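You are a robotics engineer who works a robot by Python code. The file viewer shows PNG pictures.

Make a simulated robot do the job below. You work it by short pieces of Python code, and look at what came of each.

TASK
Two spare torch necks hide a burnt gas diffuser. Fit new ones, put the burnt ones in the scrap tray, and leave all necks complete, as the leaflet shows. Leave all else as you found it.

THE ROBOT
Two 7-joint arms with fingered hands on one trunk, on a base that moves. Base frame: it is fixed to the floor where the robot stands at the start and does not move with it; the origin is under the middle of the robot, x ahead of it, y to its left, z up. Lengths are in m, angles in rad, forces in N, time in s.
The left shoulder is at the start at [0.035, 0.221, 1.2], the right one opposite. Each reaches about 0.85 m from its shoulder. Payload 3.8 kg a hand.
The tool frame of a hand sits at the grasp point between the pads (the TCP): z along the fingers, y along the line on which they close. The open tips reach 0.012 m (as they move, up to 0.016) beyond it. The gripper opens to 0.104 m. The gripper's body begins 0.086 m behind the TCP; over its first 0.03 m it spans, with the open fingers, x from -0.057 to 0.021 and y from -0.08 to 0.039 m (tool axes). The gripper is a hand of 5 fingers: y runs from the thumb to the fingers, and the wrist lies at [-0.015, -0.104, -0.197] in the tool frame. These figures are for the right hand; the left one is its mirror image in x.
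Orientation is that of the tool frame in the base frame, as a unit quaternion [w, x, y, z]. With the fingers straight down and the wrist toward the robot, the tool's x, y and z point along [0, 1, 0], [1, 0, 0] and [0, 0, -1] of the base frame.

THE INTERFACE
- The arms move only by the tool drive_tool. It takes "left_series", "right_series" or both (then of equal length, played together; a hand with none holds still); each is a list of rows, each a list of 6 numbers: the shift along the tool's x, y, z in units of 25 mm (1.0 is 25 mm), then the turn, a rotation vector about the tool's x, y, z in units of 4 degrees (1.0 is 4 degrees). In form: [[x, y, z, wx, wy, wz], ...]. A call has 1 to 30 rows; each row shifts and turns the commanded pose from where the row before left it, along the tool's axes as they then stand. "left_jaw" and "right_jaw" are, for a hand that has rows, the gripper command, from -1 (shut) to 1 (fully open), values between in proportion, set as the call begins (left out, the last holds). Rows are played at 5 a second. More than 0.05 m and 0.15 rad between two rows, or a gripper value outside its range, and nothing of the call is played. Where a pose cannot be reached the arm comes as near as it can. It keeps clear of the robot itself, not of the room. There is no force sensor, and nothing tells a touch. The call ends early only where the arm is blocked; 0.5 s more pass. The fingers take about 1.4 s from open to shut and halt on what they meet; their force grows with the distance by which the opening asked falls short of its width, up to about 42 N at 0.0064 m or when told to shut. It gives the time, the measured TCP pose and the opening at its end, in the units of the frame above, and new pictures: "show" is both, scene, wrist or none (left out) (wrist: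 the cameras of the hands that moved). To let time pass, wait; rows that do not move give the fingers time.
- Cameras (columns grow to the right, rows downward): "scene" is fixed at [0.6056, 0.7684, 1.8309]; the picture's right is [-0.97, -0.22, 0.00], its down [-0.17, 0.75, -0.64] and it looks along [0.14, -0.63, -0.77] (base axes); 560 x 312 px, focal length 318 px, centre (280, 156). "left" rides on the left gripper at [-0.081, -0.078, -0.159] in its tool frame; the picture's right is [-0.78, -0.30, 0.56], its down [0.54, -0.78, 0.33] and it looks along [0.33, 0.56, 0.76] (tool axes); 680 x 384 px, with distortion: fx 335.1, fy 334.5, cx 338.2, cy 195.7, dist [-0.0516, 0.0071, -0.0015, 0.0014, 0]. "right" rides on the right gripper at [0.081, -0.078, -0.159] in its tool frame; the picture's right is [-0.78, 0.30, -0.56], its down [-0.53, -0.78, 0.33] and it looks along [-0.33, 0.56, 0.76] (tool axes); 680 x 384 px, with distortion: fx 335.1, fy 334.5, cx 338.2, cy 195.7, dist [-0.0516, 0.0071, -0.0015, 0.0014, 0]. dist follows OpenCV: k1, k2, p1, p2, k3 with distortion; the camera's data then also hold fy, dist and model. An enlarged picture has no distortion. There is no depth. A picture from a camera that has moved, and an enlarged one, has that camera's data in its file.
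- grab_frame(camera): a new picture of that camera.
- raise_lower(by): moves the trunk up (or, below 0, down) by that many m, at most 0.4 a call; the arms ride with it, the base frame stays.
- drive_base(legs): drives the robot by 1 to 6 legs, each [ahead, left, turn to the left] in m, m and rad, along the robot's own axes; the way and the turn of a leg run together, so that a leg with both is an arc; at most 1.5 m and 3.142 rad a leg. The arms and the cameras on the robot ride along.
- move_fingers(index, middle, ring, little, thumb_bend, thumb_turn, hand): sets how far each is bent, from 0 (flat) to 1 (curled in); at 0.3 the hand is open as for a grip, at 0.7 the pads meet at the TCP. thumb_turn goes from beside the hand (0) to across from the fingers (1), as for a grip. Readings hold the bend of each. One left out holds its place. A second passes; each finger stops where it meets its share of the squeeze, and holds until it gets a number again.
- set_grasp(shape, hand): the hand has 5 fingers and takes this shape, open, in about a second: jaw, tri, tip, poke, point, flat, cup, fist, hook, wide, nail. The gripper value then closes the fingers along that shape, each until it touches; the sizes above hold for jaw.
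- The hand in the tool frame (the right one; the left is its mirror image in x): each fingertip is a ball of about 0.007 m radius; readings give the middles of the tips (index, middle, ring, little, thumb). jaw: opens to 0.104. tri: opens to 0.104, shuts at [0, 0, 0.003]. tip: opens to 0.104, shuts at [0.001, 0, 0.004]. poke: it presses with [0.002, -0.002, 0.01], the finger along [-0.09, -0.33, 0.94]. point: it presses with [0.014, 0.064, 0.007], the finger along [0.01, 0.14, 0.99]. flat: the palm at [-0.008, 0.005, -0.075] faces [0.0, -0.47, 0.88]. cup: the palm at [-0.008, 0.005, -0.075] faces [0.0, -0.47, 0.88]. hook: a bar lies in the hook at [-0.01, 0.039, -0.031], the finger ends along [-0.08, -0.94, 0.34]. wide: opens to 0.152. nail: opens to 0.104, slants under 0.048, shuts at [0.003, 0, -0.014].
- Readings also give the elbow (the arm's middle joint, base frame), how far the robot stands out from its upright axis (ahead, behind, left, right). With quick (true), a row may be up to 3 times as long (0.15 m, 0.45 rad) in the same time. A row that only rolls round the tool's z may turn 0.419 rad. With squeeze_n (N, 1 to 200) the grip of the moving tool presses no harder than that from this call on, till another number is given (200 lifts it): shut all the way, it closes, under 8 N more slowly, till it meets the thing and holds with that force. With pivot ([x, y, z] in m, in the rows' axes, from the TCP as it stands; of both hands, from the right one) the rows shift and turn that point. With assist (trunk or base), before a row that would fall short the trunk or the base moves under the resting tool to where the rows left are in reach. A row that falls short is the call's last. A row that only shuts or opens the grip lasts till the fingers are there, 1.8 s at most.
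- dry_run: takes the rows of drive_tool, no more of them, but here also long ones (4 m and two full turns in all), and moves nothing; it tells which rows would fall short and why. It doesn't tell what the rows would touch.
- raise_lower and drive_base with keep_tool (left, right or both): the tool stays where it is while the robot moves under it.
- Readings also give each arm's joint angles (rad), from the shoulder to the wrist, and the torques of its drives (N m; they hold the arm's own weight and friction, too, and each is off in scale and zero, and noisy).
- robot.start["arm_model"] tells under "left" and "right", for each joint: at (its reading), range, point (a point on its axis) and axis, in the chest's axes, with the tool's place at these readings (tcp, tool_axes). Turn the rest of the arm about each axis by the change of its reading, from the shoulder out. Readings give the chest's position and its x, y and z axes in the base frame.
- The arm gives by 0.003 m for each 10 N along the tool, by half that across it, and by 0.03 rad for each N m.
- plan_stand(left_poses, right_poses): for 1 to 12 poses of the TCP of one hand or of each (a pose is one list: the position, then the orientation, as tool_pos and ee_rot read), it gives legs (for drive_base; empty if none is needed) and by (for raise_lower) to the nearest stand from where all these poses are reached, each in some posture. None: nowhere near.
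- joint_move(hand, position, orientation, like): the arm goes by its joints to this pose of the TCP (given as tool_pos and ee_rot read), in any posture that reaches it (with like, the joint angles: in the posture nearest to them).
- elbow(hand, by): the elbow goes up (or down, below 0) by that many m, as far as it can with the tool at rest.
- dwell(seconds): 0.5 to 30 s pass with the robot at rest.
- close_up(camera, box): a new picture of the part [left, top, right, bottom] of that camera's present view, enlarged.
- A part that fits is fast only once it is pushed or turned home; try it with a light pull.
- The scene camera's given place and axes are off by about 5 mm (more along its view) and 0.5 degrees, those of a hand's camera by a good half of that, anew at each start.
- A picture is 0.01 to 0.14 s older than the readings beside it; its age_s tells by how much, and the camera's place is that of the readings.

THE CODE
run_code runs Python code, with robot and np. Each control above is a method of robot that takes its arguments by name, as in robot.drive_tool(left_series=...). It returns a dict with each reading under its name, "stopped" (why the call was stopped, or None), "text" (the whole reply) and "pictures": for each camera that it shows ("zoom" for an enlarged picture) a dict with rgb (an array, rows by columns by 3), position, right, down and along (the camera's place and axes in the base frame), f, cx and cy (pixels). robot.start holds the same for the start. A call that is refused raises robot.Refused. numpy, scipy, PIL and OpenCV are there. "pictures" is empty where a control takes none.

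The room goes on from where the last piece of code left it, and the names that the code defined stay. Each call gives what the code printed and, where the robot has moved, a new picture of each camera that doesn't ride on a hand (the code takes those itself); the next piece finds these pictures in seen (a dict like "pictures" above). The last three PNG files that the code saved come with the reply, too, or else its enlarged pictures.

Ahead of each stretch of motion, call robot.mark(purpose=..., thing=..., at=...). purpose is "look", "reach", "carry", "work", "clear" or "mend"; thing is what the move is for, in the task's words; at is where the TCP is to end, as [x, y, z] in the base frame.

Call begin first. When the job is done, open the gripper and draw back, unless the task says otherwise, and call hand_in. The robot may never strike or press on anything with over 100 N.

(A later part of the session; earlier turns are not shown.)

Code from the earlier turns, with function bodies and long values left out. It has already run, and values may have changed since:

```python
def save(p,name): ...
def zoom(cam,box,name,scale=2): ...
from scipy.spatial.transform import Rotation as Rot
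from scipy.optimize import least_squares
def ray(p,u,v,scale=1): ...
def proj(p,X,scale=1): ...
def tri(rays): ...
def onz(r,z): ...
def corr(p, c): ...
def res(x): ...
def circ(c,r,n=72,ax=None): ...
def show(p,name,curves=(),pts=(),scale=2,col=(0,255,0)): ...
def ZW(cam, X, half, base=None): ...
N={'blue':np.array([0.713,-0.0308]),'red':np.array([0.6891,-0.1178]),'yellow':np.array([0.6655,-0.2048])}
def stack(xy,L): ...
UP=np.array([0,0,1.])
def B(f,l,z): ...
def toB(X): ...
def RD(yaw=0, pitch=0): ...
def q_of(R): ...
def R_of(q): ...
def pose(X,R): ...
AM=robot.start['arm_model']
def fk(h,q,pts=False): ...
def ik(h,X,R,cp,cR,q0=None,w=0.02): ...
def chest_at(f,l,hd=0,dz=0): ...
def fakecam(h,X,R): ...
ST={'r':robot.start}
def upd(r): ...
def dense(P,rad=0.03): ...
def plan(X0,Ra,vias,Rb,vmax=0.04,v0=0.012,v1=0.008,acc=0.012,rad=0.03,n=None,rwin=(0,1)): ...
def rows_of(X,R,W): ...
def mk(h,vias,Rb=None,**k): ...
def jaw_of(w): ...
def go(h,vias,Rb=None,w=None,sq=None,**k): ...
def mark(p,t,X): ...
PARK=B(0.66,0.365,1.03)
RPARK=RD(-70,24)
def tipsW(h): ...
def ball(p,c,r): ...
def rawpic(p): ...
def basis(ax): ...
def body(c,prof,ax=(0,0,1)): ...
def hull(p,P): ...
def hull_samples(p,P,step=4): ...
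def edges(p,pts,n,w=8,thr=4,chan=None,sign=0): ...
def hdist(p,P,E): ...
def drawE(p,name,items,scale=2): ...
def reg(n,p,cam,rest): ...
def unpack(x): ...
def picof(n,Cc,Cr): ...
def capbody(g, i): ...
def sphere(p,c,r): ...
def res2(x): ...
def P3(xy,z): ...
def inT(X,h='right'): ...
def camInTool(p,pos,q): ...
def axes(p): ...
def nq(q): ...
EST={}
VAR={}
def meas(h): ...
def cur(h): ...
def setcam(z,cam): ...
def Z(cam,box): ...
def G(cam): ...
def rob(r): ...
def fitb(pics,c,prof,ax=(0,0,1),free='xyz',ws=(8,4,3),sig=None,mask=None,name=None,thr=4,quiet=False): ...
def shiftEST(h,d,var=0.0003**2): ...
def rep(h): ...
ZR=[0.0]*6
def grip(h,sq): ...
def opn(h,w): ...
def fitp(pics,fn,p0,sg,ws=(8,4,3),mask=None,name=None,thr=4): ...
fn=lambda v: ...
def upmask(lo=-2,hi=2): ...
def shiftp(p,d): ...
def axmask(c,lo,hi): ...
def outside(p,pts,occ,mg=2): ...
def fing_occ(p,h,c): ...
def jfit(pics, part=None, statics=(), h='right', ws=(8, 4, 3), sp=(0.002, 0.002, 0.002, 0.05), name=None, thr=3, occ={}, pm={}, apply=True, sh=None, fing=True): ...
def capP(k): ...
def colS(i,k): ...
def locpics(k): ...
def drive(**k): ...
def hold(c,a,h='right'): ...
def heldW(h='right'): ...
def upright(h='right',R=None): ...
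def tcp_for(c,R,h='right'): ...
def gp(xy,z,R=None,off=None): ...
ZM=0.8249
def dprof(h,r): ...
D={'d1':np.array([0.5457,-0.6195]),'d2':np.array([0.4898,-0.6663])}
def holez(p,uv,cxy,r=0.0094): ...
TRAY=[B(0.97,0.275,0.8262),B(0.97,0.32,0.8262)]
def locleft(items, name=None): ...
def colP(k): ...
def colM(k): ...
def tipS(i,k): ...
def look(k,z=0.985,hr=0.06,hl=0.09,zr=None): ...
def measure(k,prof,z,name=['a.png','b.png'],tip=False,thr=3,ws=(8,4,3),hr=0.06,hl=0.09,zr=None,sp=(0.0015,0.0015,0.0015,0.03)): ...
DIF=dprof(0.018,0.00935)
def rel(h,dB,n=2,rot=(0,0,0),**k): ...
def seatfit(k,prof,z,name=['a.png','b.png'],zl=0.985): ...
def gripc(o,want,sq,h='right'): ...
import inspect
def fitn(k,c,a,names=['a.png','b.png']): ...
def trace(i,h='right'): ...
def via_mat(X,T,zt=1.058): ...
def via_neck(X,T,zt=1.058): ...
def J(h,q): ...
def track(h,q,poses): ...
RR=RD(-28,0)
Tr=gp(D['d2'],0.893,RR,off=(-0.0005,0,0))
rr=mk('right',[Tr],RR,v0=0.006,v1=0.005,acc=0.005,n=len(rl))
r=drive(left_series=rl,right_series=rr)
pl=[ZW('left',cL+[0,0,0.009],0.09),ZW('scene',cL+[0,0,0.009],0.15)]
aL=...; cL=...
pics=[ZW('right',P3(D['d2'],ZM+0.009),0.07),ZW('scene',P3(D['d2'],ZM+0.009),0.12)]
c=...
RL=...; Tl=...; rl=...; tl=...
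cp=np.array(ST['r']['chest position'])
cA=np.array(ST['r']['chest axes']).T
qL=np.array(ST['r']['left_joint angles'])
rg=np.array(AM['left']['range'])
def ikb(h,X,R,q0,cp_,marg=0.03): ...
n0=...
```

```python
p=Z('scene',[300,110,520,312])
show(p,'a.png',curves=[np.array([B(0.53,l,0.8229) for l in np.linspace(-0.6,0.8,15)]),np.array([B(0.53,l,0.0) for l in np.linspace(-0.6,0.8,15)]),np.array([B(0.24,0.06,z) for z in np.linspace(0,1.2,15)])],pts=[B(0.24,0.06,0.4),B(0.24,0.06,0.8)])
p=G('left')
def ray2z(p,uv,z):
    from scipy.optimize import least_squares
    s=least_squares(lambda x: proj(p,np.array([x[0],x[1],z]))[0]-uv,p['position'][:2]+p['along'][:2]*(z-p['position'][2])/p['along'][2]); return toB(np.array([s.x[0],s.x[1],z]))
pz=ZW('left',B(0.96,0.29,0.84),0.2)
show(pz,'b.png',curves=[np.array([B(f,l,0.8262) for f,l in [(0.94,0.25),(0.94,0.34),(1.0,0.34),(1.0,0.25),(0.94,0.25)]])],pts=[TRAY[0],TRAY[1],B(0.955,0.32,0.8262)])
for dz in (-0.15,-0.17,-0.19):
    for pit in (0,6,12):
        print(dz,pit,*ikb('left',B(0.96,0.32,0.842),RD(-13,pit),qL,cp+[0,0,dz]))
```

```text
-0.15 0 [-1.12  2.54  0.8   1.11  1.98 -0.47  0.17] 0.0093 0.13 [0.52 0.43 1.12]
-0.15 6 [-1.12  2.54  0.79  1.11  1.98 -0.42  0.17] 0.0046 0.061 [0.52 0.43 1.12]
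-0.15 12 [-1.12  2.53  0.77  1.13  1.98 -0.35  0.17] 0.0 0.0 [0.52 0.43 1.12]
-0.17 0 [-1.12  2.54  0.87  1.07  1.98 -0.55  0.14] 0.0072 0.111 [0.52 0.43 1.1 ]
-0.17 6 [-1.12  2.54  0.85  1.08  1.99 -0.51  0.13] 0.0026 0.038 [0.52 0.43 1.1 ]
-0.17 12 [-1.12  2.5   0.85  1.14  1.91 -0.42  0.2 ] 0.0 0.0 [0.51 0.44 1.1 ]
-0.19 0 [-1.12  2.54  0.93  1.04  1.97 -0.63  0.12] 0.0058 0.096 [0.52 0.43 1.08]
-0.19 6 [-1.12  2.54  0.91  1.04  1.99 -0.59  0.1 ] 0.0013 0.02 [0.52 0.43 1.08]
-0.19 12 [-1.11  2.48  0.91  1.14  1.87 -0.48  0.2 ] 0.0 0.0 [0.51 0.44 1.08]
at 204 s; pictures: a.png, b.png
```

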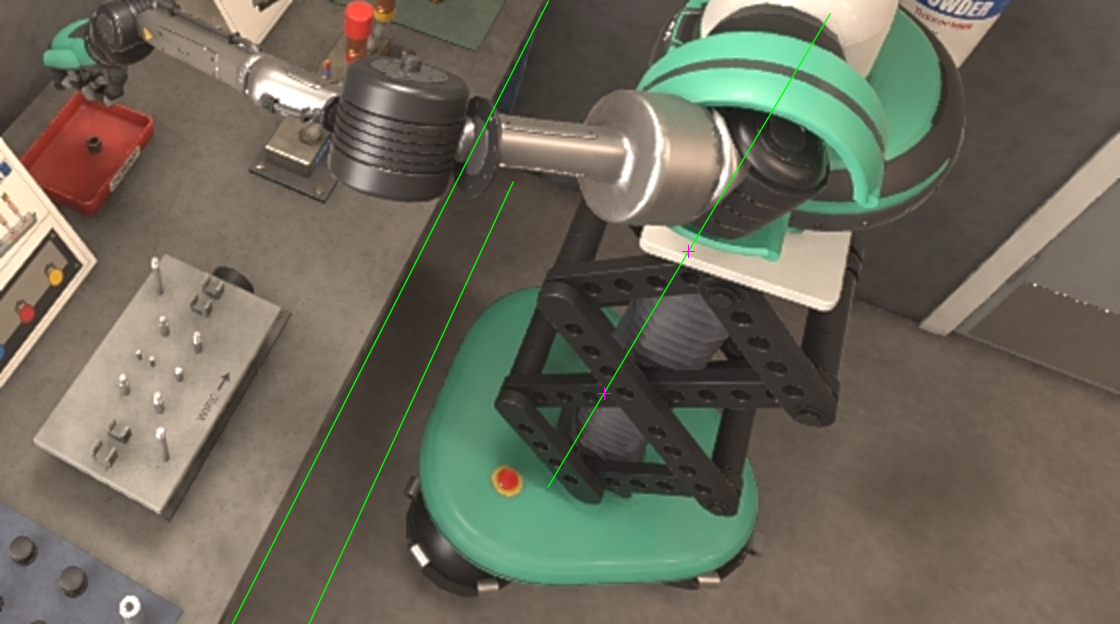

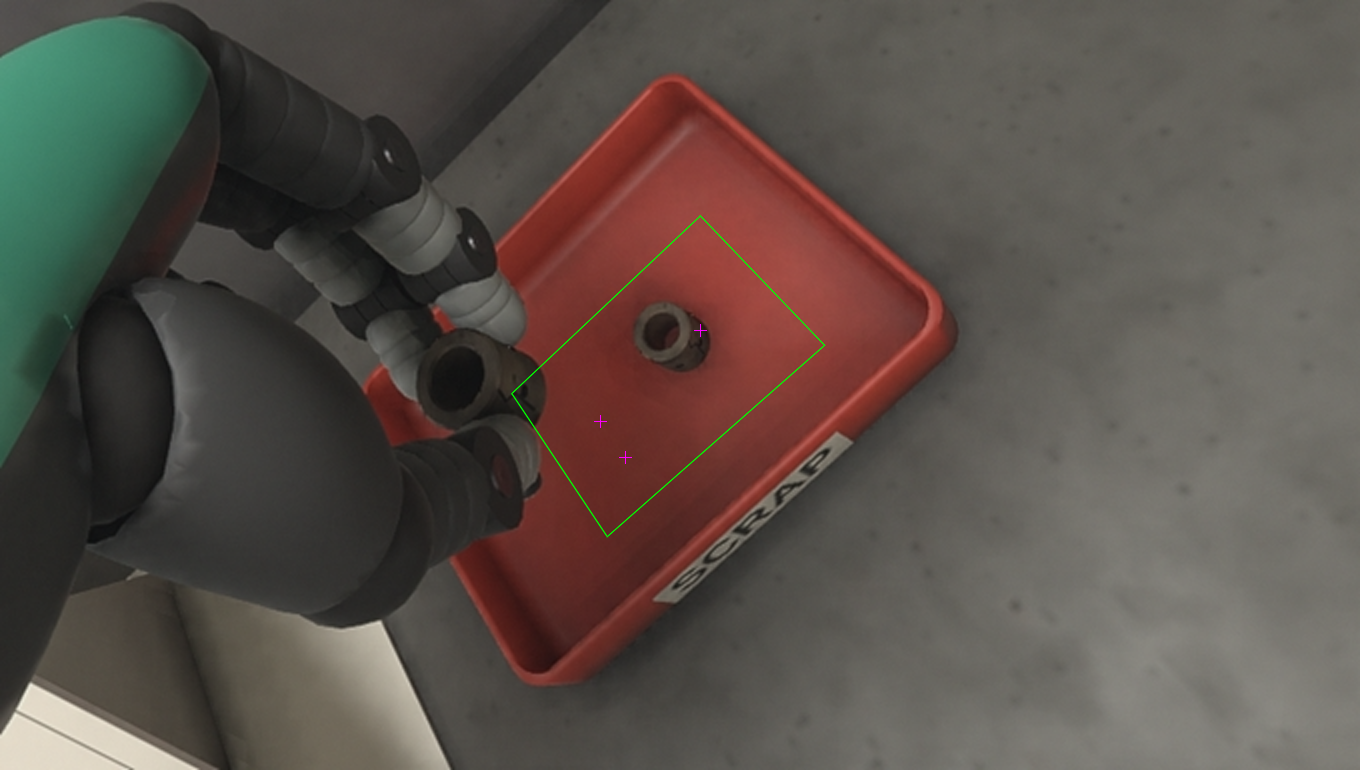

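```python
RL=RD(-13,12); TS=B(0.96,0.323,0.8262)
Tl=P3(TS,1.02)
D['d2']=0.5*(D['d2']+c[:2])
Tr=gp(D['d2'],0.89,RR,off=(-0.0005,0,0))
rl=mk('left',[Tl],RL,v0=0.008,v1=0.006,acc=0.006,n=5); rr=mk('right',[Tr],RR,v0=0.008,v1=0.006,acc=0.006,n=5)
tx=robot.dry_run(right_series=rr,left_series=rl)['text']; print(tx[:200])
print(ikb('left',Tl,RL,qL,cp), ikb('left',P3(TS,0.84),RL,qL,cp+[0,0,-0.16]))
assert tx.startswith('every row')
mark('mend','burnt diffuser',Tl)
r=drive(left_series=rl,right_series=rr)
pics=[ZW('right',P3(D['d2'],ZM+0.009),0.07),ZW('scene',P3(D['d2'],ZM+0.009),0.12)]
c,a=jfit(pics,(P3(D['d2'],ZM),DIF,UP),[],sp=(0.002,0.002,0.0001,0.001),sh=0.001,name=['a.png','b.png'],ws=(16,8,4,3),apply=True)
```

```text
every row is in reach
left fingertips at the last pose, as now bent (base frame): [[1.017, 0.047, 1.017], [1.024, 0.063, 1.017], [1.007, 0.09, 1.082], [1.011, 0.102, 1.086], [0.999, 0.066, 1.013]]
rig
(array([-1.12,  2.48,  0.88,  1.13,  1.89, -0.45,  0.18]), np.float64(0.0), np.float64(0.0), array([0.51, 0.44, 1.27])) (array([-1.12,  2.51,  0.8 ,  1.13,  1.96, -0.38,  0.17]), np.float64(0.0), np.float64(0.0), array([0.52, 0.44, 1.11]))
left t 205.3 B [0.9602 0.3233 1.0191] innov mm [ 0.2  0.4 -1.4] rot [-11.76  -1.53  12.94] w 0.0106 q [-1.138, 2.475, 0.911, 1.129, 1.873, -0.461, 0.187]
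right t 205.3 B [ 0.6481 -0.5128  0.8898] innov mm [ 0.8  1.  -0.3] rot [ 0.07  0.34 28.28] w 0.043 q [1.087, 1.792, -1.417, 1.803, 1.087, -0.63, 0.848]
 hand shift mm [-0.66  1.23 -1.19] other cam [0. 0. 0.] [('rp', 78, 86), ('sp', 46, 46)]
 part B [ 0.6469 -0.5132  0.8249] tilt [-0. -0.] in tool [-0.002   0.0004  0.0637] TCP [ 0.6474 -0.5116  0.8886]
at 205 s; pictures: scene, a.png, b.png
```

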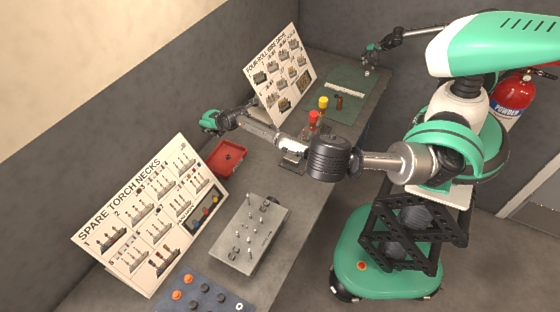

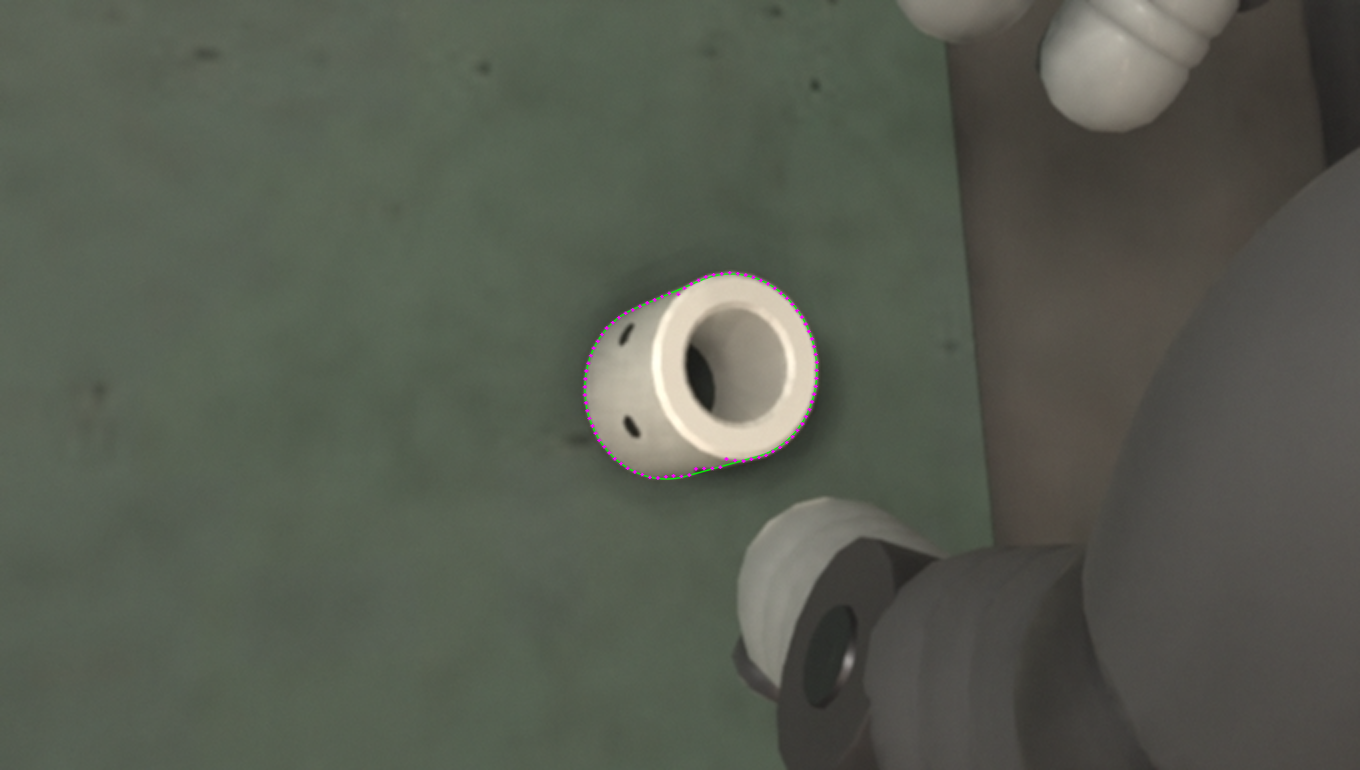

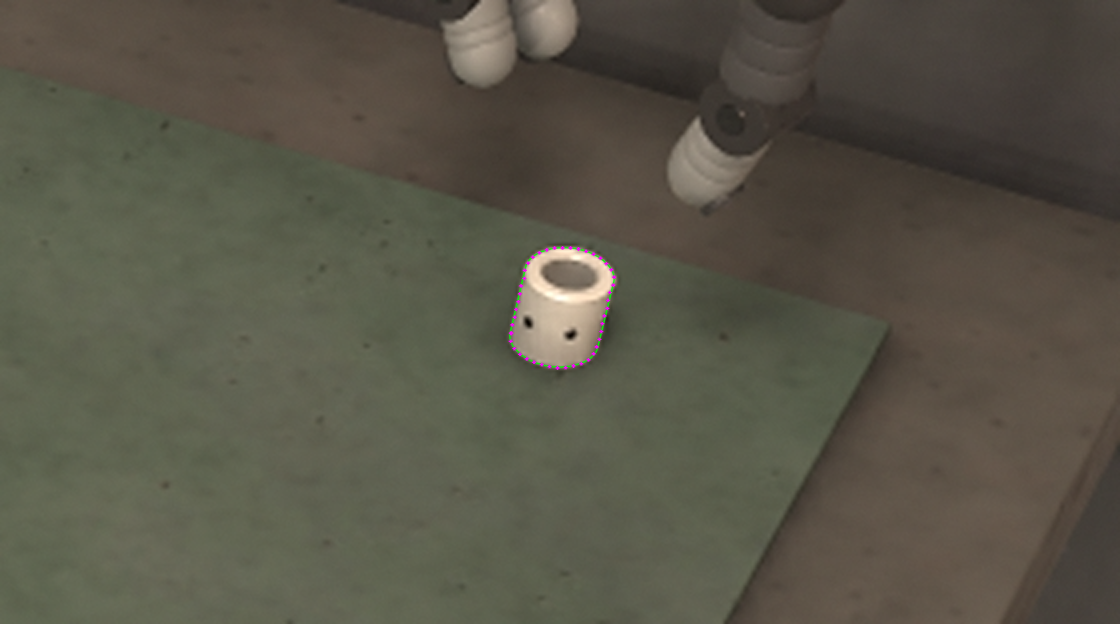

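```python
mark('carry','burnt diffuser',P3(TS,0.859))
X0,R0_=cur('right'); m0=meas('right')[0]
r=upd(robot.raise_lower(by=-0.16,keep_tool='right'))
print(r['stopped'],r['chest position'],r['chest axes'],r['stands out'])
for h in ('left','right'):
    EST[h]=meas(h); VAR[h]=0.0008**2; rep(h)
pics=[ZW('right',P3(c,ZM+0.009),0.07),ZW('scene',P3(c,ZM+0.009),0.12)]
c,a=jfit(pics,(P3(c,ZM),DIF,UP),[],sp=(0.0003,0.0003,0.0001,0.001),sh=0.002,name=['a.png',None],ws=(20,10,4,3),apply=True)
cL,aL=heldW('left')
pl=[ZW('left',cL+[0,0,0.009],0.09),ZW('scene',cL+[0,0,0.009],0.15)]
cL,aL=jfit(pl,(cL,DIF,aL),[],h='left',sh=0.0015,sp=(0.0005,0.0005,0.0005,0.02),name=['b.png','c.png'],ws=(10,6,4,3),apply=False)
```

```text
None [0.3019, -0.0191, 1.0333] [[0.9217, -0.2505, -0.2963], [0.2622, 0.965, 0.0], [0.2859, -0.0777, 0.9551]] [0.766, 0.392, 0.498, 0.638]
left t 208.4 B [0.9593 0.3237 0.8601] innov mm [ 0.2  0.4 -1.4] rot [-11.69  -1.42  12.94] w 0.0107 q [-0.705, 2.32, 0.773, 1.482, 1.627, -0.457, 0.476]
right t 208.4 B [ 0.6489 -0.5116  0.8909] innov mm [ 0.8  1.  -0.3] rot [-0.26 -0.08 28.27] w 0.043 q [1.379, 2.133, -1.084, 1.998, 1.518, -0.935, 0.525]
 hand shift mm [-1.17 -0.02 -1.44] other cam [0. 0. 0.] [('rp', 81, 86), ('sp', 44, 46)]
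 part B [ 0.6469 -0.5131  0.8249] tilt [-0. -0.] in tool [-0.0016 -0.0003  0.0646] TCP [ 0.6477 -0.5117  0.8895]
 hand shift mm [ 0.84 -0.17 -0.93] other cam [0. 0. 0.] [('lp', 33, 38), ('sp', 7, 13)]
 part B [0.9624 0.3229 0.848 ] tilt [-10.16   2.31] in tool [-0.      0.0006  0.0124] TCP [0.9593 0.3237 0.8601]
at 208 s; pictures: scene, a.png, b.png, c.png
```

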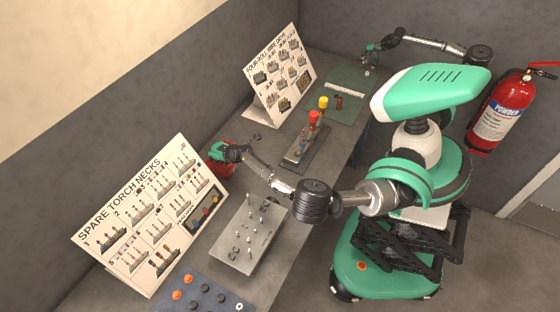

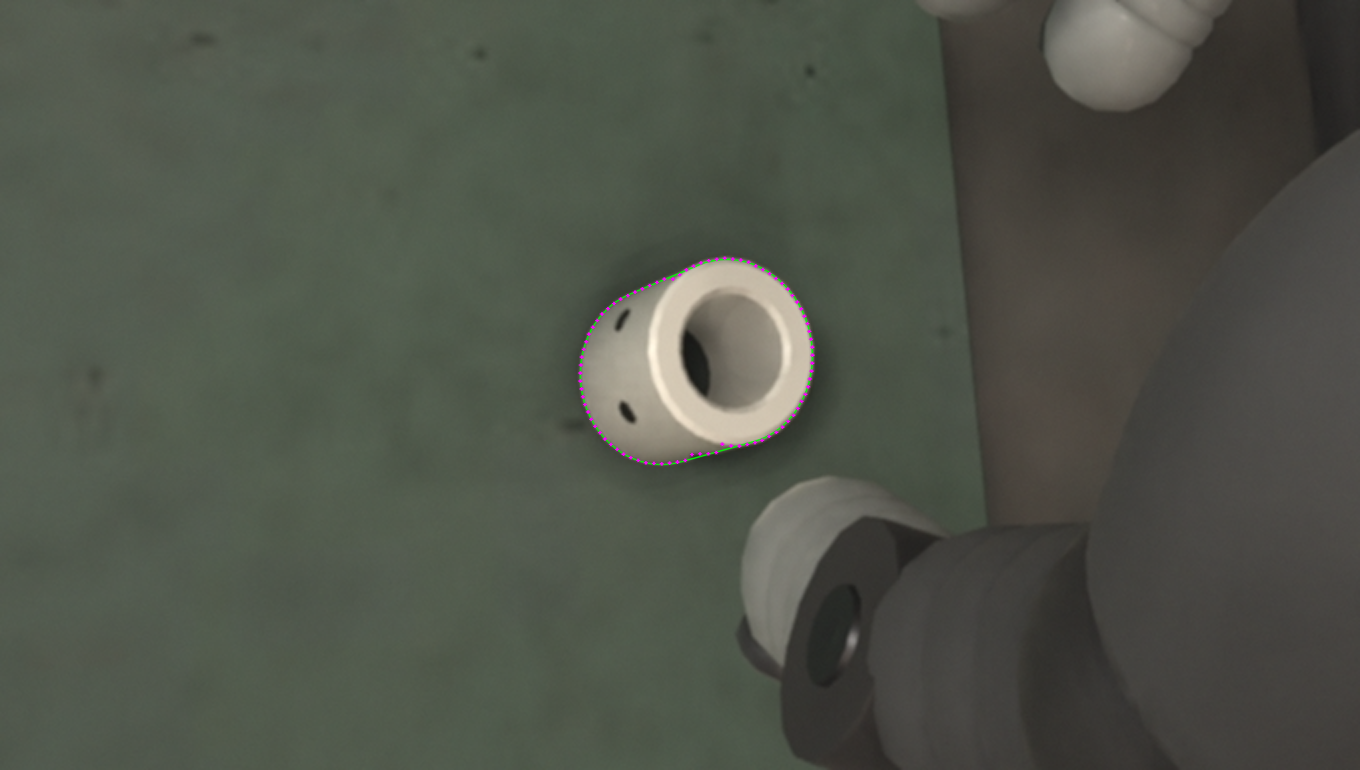

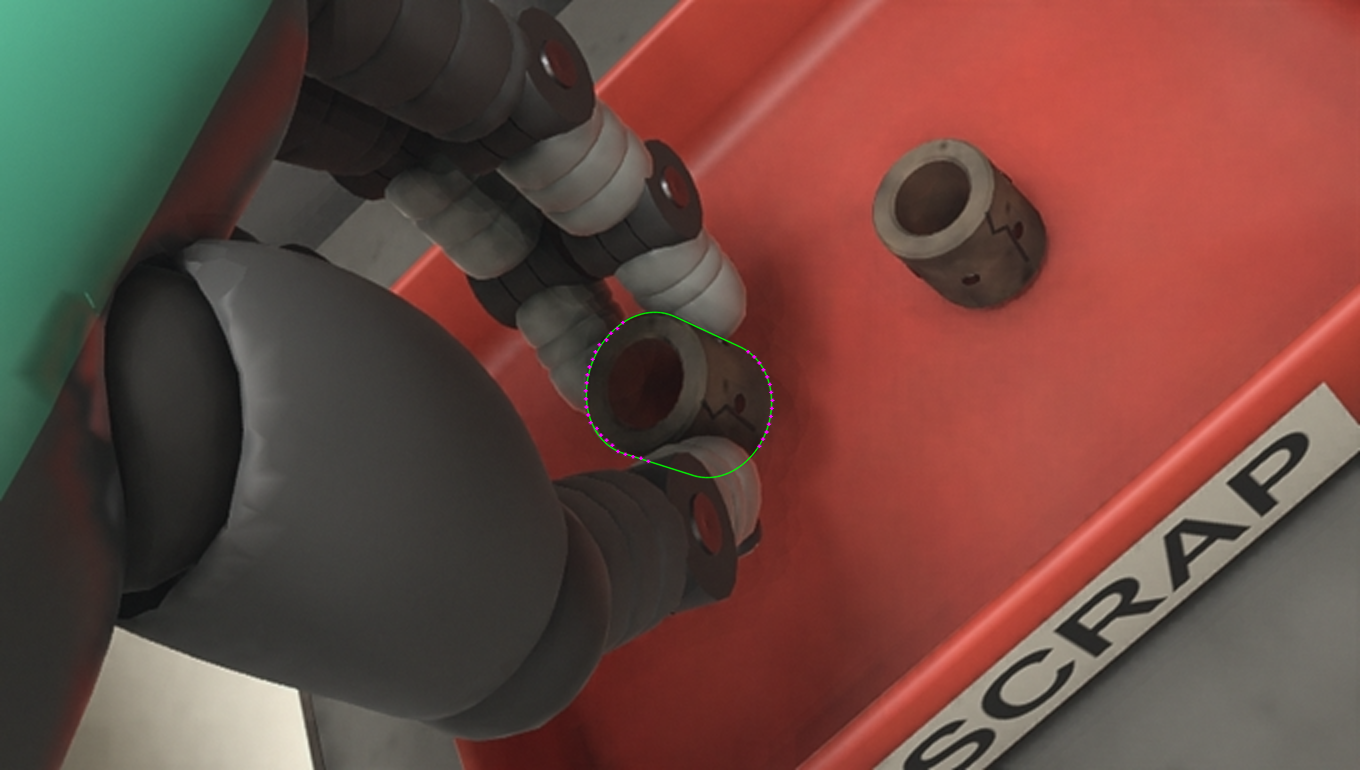

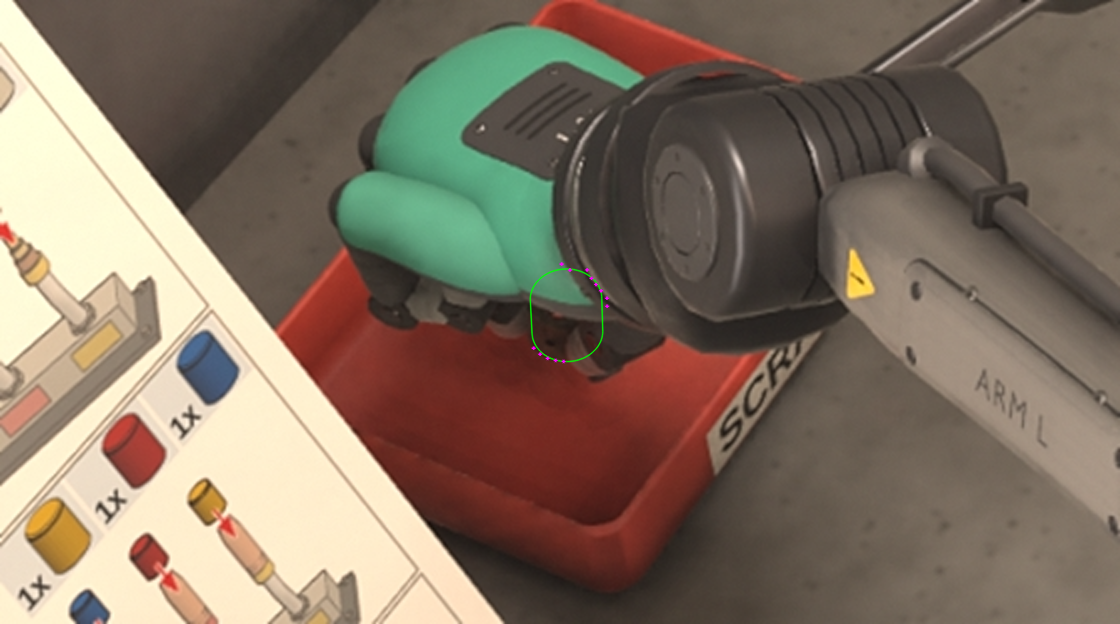

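```python
RL=RD(-13,2); Tl=B(0.964,0.323,0.8262+0.014)
Rr=cur('right')[1]; Tr=c-RR@np.array([-0.0005,0.0,0.0155])
rr=mk('right',[Tr],RR,v0=0.006,v1=0.004,acc=0.004,vmax=0.012); rl=mk('left',[Tl],RL,n=len(rr),v0=0.004,v1=0.002,acc=0.002)
tx=robot.dry_run(right_series=rr,left_series=rl)['text']; print(tx[:100],len(rr))
assert tx.startswith('every row')
mark('carry','burnt diffuser',Tl)
r=drive(left_series=rl,right_series=rr)
pics=[ZW('right',P3(c,ZM+0.009),0.06),ZW('scene',P3(c,ZM+0.009),0.12)]
c,a=jfit(pics,(P3(c,ZM),DIF,UP),[],sp=(0.0003,0.0003,0.0001,0.001),sh=0.0015,name=['a.png',None],ws=(20,10,4,3),apply=True)
pl=[ZW('left',B(0.968,0.30,0.835),0.09)]
c1,a1=jfit(pl,(B(0.971,0.279,0.8262),DIF,UP),[],h='left',sh=0.0001,sp=(0.004,0.004,0.003,0.001),name=['b.png'],ws=(25,12,6,4,3),apply=False,fing=False)
```

```text
every row is in reach
left fingertips at the last pose, as now bent (base frame): [[1.021, 0.046, 0. 6
left t 210.1 B [0.9641 0.3226 0.8395] innov mm [ 0.1 -0.5 -1. ] rot [-1.96 -0.2  13.  ] w 0.0107 q [-0.815, 2.417, 0.86, 1.295, 1.847, -0.639, 0.26]
right t 210.1 B [ 0.6469 -0.5125  0.8407] innov mm [-0.6  0.3  0.8] rot [ 0.26  0.38 27.68] w 0.043 q [1.344, 2.122, -1.201, 2.011, 1.449, -0.803, 0.567]
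 hand shift mm [-0.42  0.35 -0.73] other cam [0. 0. 0.] [('rp', 94, 102), ('sp', 43, 45)]
 part B [ 0.6469 -0.5131  0.8249] tilt [-0.  0.] in tool [-0.0007  0.0009  0.0151] TCP [ 0.6464 -0.5122  0.84  ]
 hand shift mm [ 0. -0. -0.] other cam [0. 0. 0.] [('lp', 53, 69)]
 part B [0.9686 0.2818 0.8273] tilt [-0.  0.] in tool [-0.0388  0.0131  0.0127] TCP [0.9641 0.3226 0.8395]
at 210 s; pictures: scene, a.png, b.png
```

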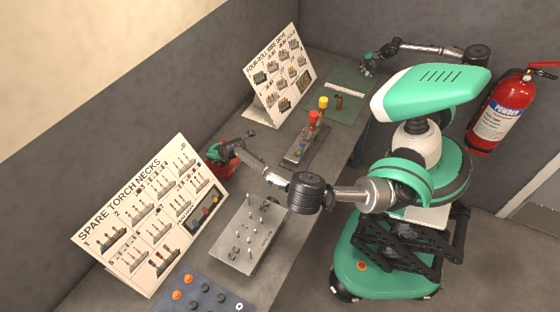

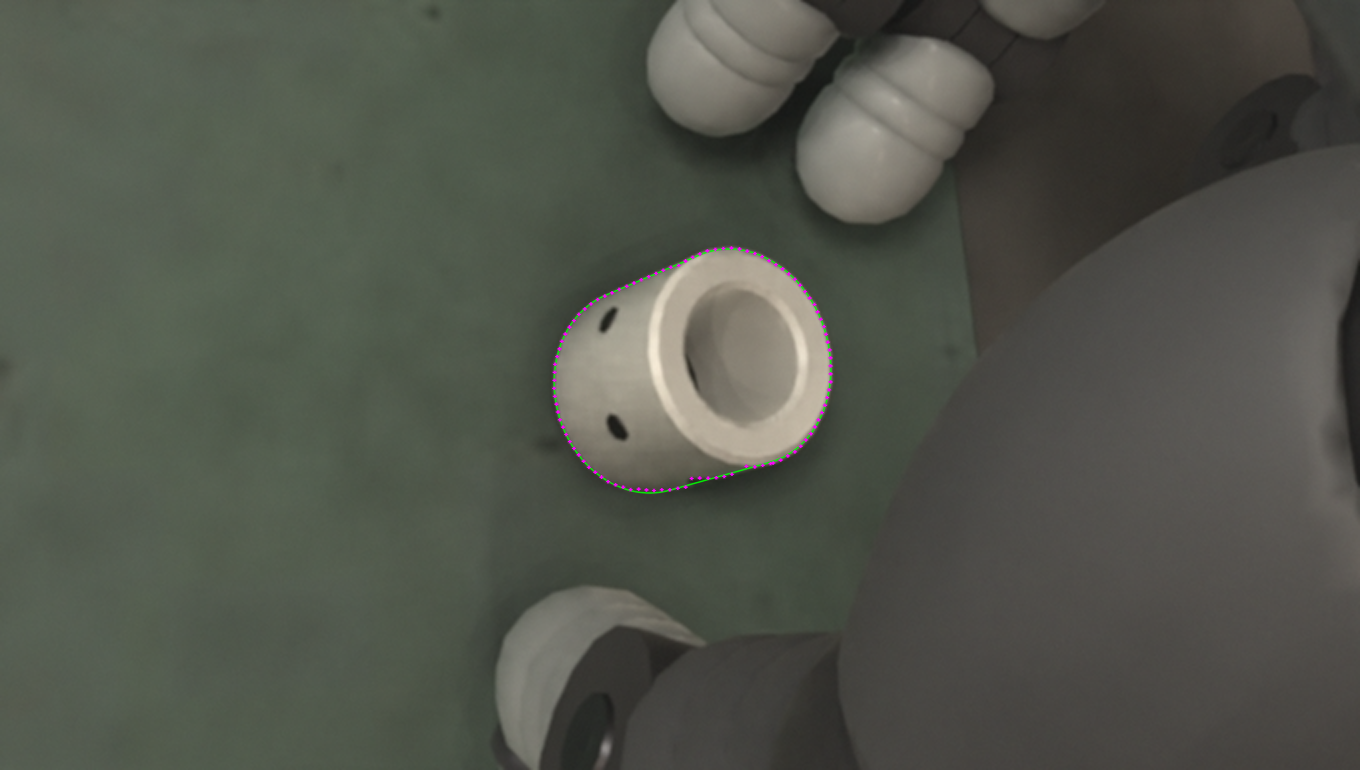

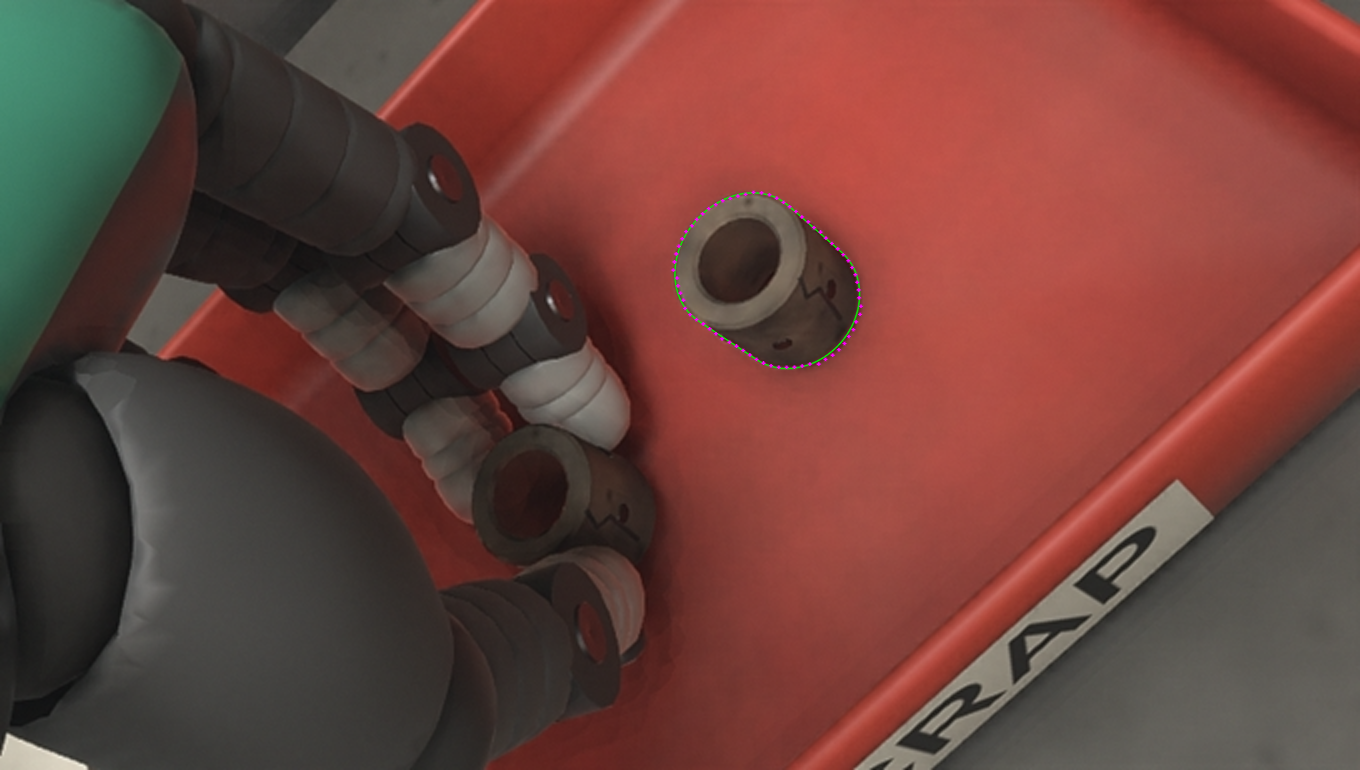

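```python
mark('reach','new diffuser',cur('right')[0])
r=drive(left_series=[ZR],right_series=[ZR],left_jaw=jaw_of(0.04),right_jaw=-1,squeeze_n=14)
print(np.array(r['right_fingertips'])[[0,1,4]].tolist(),np.array(r['left_fingertips'])[[0,1,4]].tolist())
pics=[ZW('right',P3(c,ZM+0.009),0.06),ZW('scene',P3(c,ZM+0.009),0.12)]
c,a=jfit(pics,(c,DIF,UP),[],sp=(0.001,0.001,0.0003,0.02),sh=0.0003,name=['a.png',None],ws=(14,8,4,3),apply=False); hold(c,a)
show(ZW('left',B(0.968,0.31,0.835),0.09),'b.png')
```

```text
left t 212.9 B [0.964  0.3227 0.8394] innov mm [-0.   0.  -0.4] rot [-1.98 -0.15 13.01] w 0.0395 q [-0.815, 2.417, 0.859, 1.295, 1.847, -0.639, 0.262]
right t 212.9 B [ 0.6464 -0.5124  0.8404] innov mm [-0.3 -0.7  1.4] rot [ 0.26  0.38 27.67] w 0.0107 q [1.344, 2.122, -1.201, 2.009, 1.45, -0.803, 0.564]
[[0.0085, 0.0087, 0.0035], [-0.0083, 0.011, 0.004], [0.0012, -0.015, 0.0026]] [[-0.0086, 0.0275, 0.0042], [0.0092, 0.0262, 0.0036], [-0.0001, -0.0282, 0.0028]]
 hand shift mm [-0.05 -0.33  0.02] other cam [0. 0. 0.] [('rp', 54, 55), ('sp', 16, 20)]
 part B [ 0.6459 -0.5126  0.8252] tilt [ 0.04 -1.41] in tool [-0.0004 -0.0002  0.0151] TCP [ 0.6464 -0.5124  0.8404]
at 213 s; pictures: scene, a.png, b.png
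```

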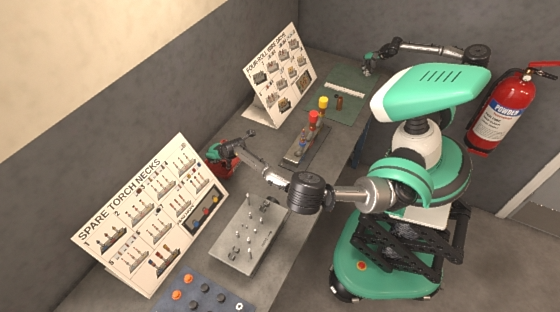

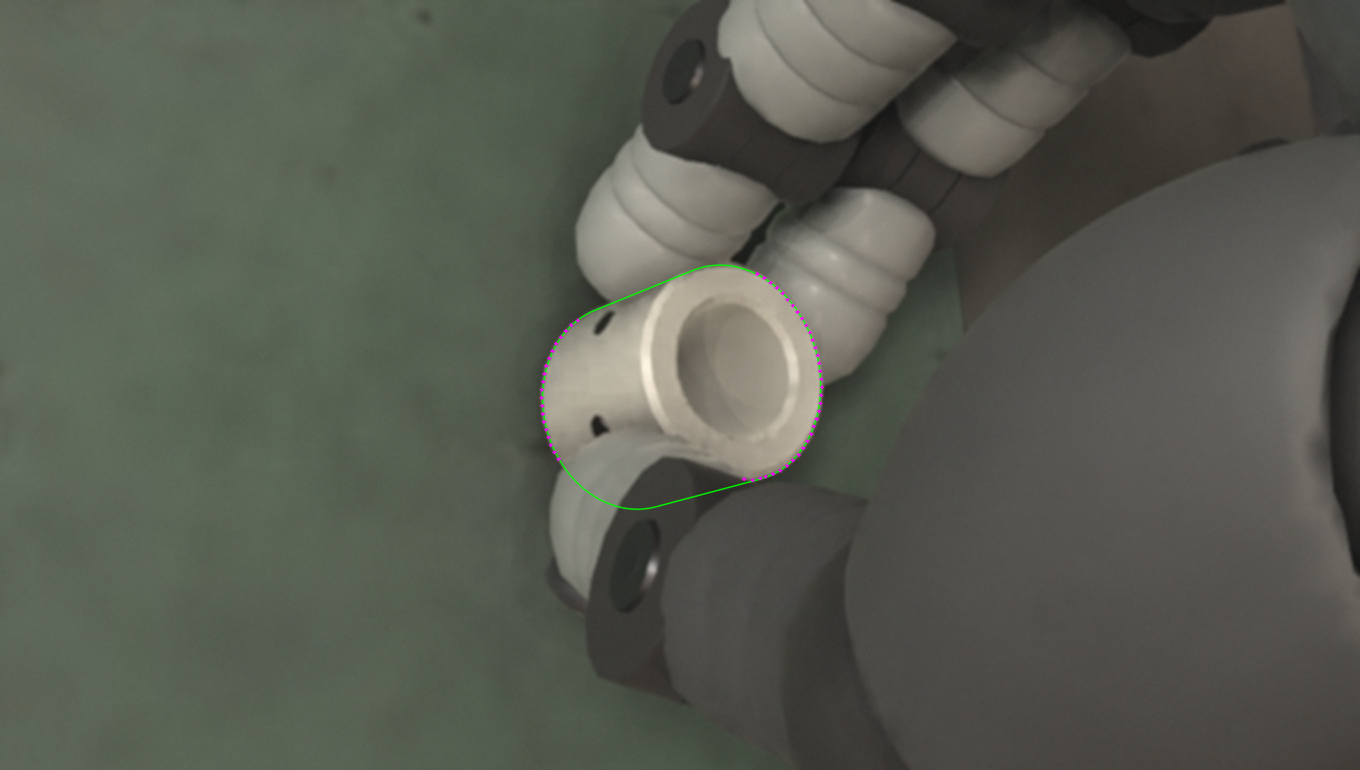

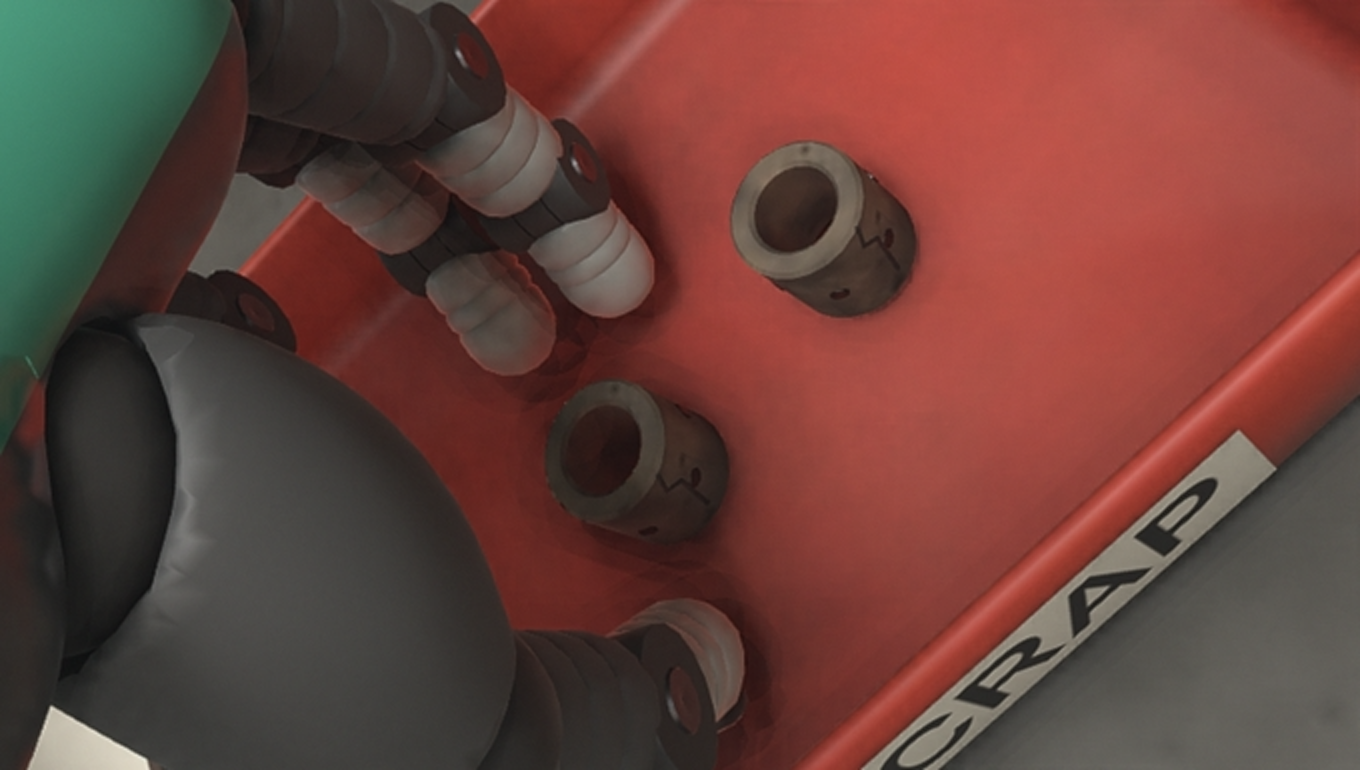

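```python
mark('carry','new diffuser',cur('right')[0]+[0,0,0.16])
r=upd(robot.raise_lower(by=0.16))
print(r['stopped'],r['chest position'],r['chest axes'],r['trunk travel left (down, up)'])
for h in ('left','right'):
    EST[h]=meas(h); VAR[h]=0.0008**2; rep(h)
print(np.array(r['right_fingertips'])[[0,1,4]].tolist())
Xl,Rl=cur('left')
rl=mk('left',[B(0.80,0.33,1.03),PARK],RPARK,rwin=(0.22,1))
Ru=upright(); Tr=tcp_for(P3(N['blue'],1.02),Ru); X=cur('right')[0]; x=toB(X); t=toB(Tr)
rr=mk('right',[B(0.67,-0.36,1.04),B(0.698,-0.05,1.062),B(t[0],t[1],1.062),Tr],Ru,rwin=(0.1,0.7),v1=0.005,rad=0.025)
print(len(rl),len(rr))
print(robot.dry_run(left_series=rl)['text'][:300]); print(robot.dry_run(right_series=rr)['text'][:300])
```

```text
None [0.2434, -0.0053, 1.2036] [[0.9613, -0.2612, -0.0879], [0.2622, 0.965, 0.0001], [0.0848, -0.0231, 0.9961]] [-0.275, 0.181]
left t 215.4 B [0.9606 0.3235 1.0309] innov mm [-0.   0.  -0.4] rot [-4.36  0.18 13.25] w 0.0395 q [-1.162, 2.562, 0.962, 0.967, 1.991, -0.67, 0.054]
right t 215.4 B [ 0.6479 -0.5136  1.0001] innov mm [-0.3 -0.7  1.4] rot [ 0.2   0.05 27.71] w 0.0107 q [0.848, 1.946, -0.983, 1.862, 1.388, -0.77, 0.667]
[[0.0085, 0.0087, 0.0035], [-0.0083, 0.011, 0.004], [0.0012, -0.015, 0.0026]]
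12 20
every row is in reach
left fingertips at the last pose, as now bent (base frame): [[0.724, 0.151, 1.038], [0.742, 0.152, 1.038], [0.753, 0.209, 1.079], [0.765, 0.213, 1.083], [0.729, 0.202, 1.016]]
every row is in reach
right fingertips at the last pose, as now bent (base frame): [[0.729, -0.024, 1.032], [0.726, -0.041, 1.033], [0.707, -0.052, 1.103], [0.703, -0.063, 1.108], [0.704, -0.025, 1.033]]
at 215 s; pictures: scene
```

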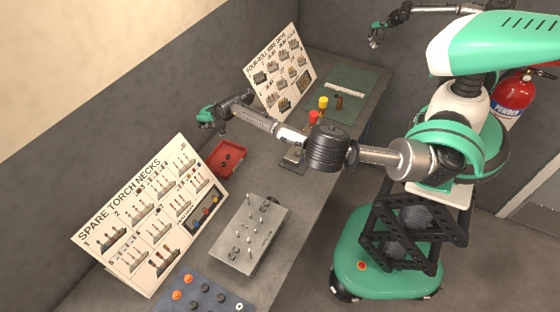

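```python
cp=np.array(ST['r']['chest position']); cA=np.array(ST['r']['chest axes']).T
X,R=cur('right')
ps=plan(X,R,[B(0.67,-0.36,1.04),B(0.698,-0.05,1.062),B(t[0],t[1],1.062),Tr],Ru,rwin=(0.1,0.7),v1=0.005,rad=0.025)
for o in track('right',ST['r']['right_joint angles'],ps): print('  ',o)
# chain the later stations as long rows
chain=ps[2::3]+[ps[-1]]+[(B(0.698,0.16,1.06),RD()),(B(0.72,-0.2,1.03),RD()),(B(0.72,-0.28,0.837),RD()),(B(0.70,-0.1,1.06),RD()),(B(0.698,0.16,1.09),RD()),(B(0.698,0.16,0.98),RD())]
print(robot.dry_run(right_series=rows_of(X,R,chain))['text'][:500])
```

```text
([0.65, -0.497, 1.004], [0.85, 1.95, -0.96, 1.91, 1.35, -0.8, 0.73], np.float64(0.06), np.float64(0.088), [0.23, -0.44, 1.27])
   ([0.654, -0.469, 1.012], [0.85, 1.94, -0.92, 1.98, 1.3, -0.86, 0.82], np.float64(0.09), np.float64(0.094), [0.23, -0.44, 1.27])
   ([0.66, -0.432, 1.021], [0.85, 1.91, -0.86, 2.06, 1.26, -0.94, 0.9], np.float64(0.08), np.float64(0.1), [0.24, -0.44, 1.27])
   ([0.665, -0.395, 1.031], [0.86, 1.86, -0.79, 2.13, 1.24, -1.02, 0.94], np.float64(0.08), np.float64(0.097), [0.25, -0.45, 1.26])
   ([0.67, -0.357, 1.039], [0.86, 1.79, -0.73, 2.18, 1.21, -1.12, 0.97], np.float64(0.09), np.float64(0.089), [0.26, -0.45, 1.25])
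   ([0.674, -0.318, 1.043], [0.85, 1.69, -0.67, 2.23, 1.16, -1.22, 1.01], np.float64(0.1), np.float64(0.082), [0.28, -0.45, 1.23])
   ([0.677, -0.279, 1.046], [0.86, 1.56, -0.62, 2.27, 1.11, -1.34, 1.03], np.float64(0.13), np.float64(0.077), [0.31, -0.45, 1.2])
   ([0.681, -0.24, 1.049], [0.88, 1.4, -0.61, 2.3, 1.04, -1.48, 1.04], np.float64(0.16), np.float64(0.079), [0.34, -0.45, 1.17])
   ([0.684, -0.201, 1.051], [0.93, 1.23, -0.63, 2.3, 0.97, -1.6, 1.04], np.float64(0.16), np.float64(0.089), [0.38, -0.43, 1.14])
   ([0.688, -0.162, 1.054], [1.0, 1.08, -0.69, 2.3, 0.91, -1.7, 1.05], np.float64(0.15), np.float64(0.102), [0.41, -0.41, 1.12])
   ([0.691, -0.123, 1.057], [1.06, 0.94, -0.75, 2.27, 0.86, -1.77, 1.06], np.float64(0.14), np.float64(0.115), [0.44, -0.39, 1.11])
   ([0.695, -0.084, 1.06], [1.12, 0.81, -0.82, 2.24, 0.82, -1.82, 1.07], np.float64(0.13), np.float64(0.127), [0.47, -0.36, 1.11])
   ([0.698, -0.045, 1.062], [1.17, 0.69, -0.88, 2.19, 0.78, -1.85, 1.08], np.float64(0.12), np.float64(0.138), [0.5, -0.33, 1.1])
   ([0.698, -0.006, 1.062], [1.21, 0.57, -0.94, 2.13, 0.74, -1.89, 1.12], np.float64(0.12), np.float64(0.147), [0.52, -0.3, 1.1])
   ([0.698, 0.033, 1.062], [1.25, 0.44, -1.0, 2.06, 0.7, -1.92, 1.17], np.float64(0.12), np.float64(0.153), [0.53, -0.26, 1.11])
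   ([0.698, 0.072, 1.062], [1.28, 0.32, -1.05, 1.98, 0.67, -1.93, 1.2], np.float64(0.12), np.float64(0.154), [0.55, -0.23, 1.11])
   ([0.699, 0.111, 1.062], [1.32, 0.2, -1.09, 1.88, 0.64, -1.94, 1.24], np.float64(0.12), np.float64(0.152), [0.56, -0.19, 1.12])
   ([0.699, 0.145, 1.061], [1.34, 0.1, -1.12, 1.78, 0.61, -1.93, 1.26], np.float64(0.1), np.float64(0.147), [0.56, -0.16, 1.12])
   ([0.699, 0.159, 1.046], [1.33, 0.07, -1.16, 1.74, 0.59, -1.9, 1.28], np.float64(0.04), np.float64(0.145), [0.56, -0.15, 1.12])
   ([0.699, 0.16, 1.035], [1.31, 0.07, -1.17, 1.74, 0.57, -1.88, 1.28], np.float64(0.02), np.float64(0.145), [0.56, -0.16, 1.11])
every row is in reach
right fingertips at the last pose, as now bent (base frame): [[0.728, -0.024, 0.977], [0.726, -0.041, 0.977], [0.706, -0.053, 1.047], [0.703, -0.065, 1.052], [0.703, -0.025, 0.978]]
at 215 s; pictures: scene
```

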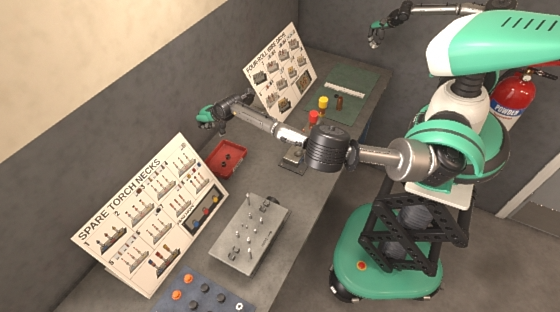

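```python
rl2=rl+[ZR]*(len(rr)-len(rl))
tx=robot.dry_run(right_series=rr,left_series=rl2)['text']; assert tx.startswith('every row'),tx
mark('carry','new diffuser',Tr)
r=drive(left_series=rl2,right_series=rr)
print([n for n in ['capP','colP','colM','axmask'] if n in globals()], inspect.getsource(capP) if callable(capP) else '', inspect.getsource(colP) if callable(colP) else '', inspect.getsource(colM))
pa=Z('left',[335,40,485,180]); show(pa,'a.png',curves=[capP('red'),capP('yellow'),colP('blue')])
show(G('right'),'b.png')
```

```text
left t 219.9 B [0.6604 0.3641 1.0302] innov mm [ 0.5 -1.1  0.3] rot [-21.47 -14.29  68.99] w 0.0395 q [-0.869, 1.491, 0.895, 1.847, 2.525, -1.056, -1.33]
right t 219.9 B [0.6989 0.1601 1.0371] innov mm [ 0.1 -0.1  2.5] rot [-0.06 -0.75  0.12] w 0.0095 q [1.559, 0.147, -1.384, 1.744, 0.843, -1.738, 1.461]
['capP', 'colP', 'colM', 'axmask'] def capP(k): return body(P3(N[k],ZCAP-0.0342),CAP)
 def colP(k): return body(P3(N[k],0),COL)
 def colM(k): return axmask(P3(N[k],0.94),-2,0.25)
at 220 s; pictures: scene, a.png, b.png
```

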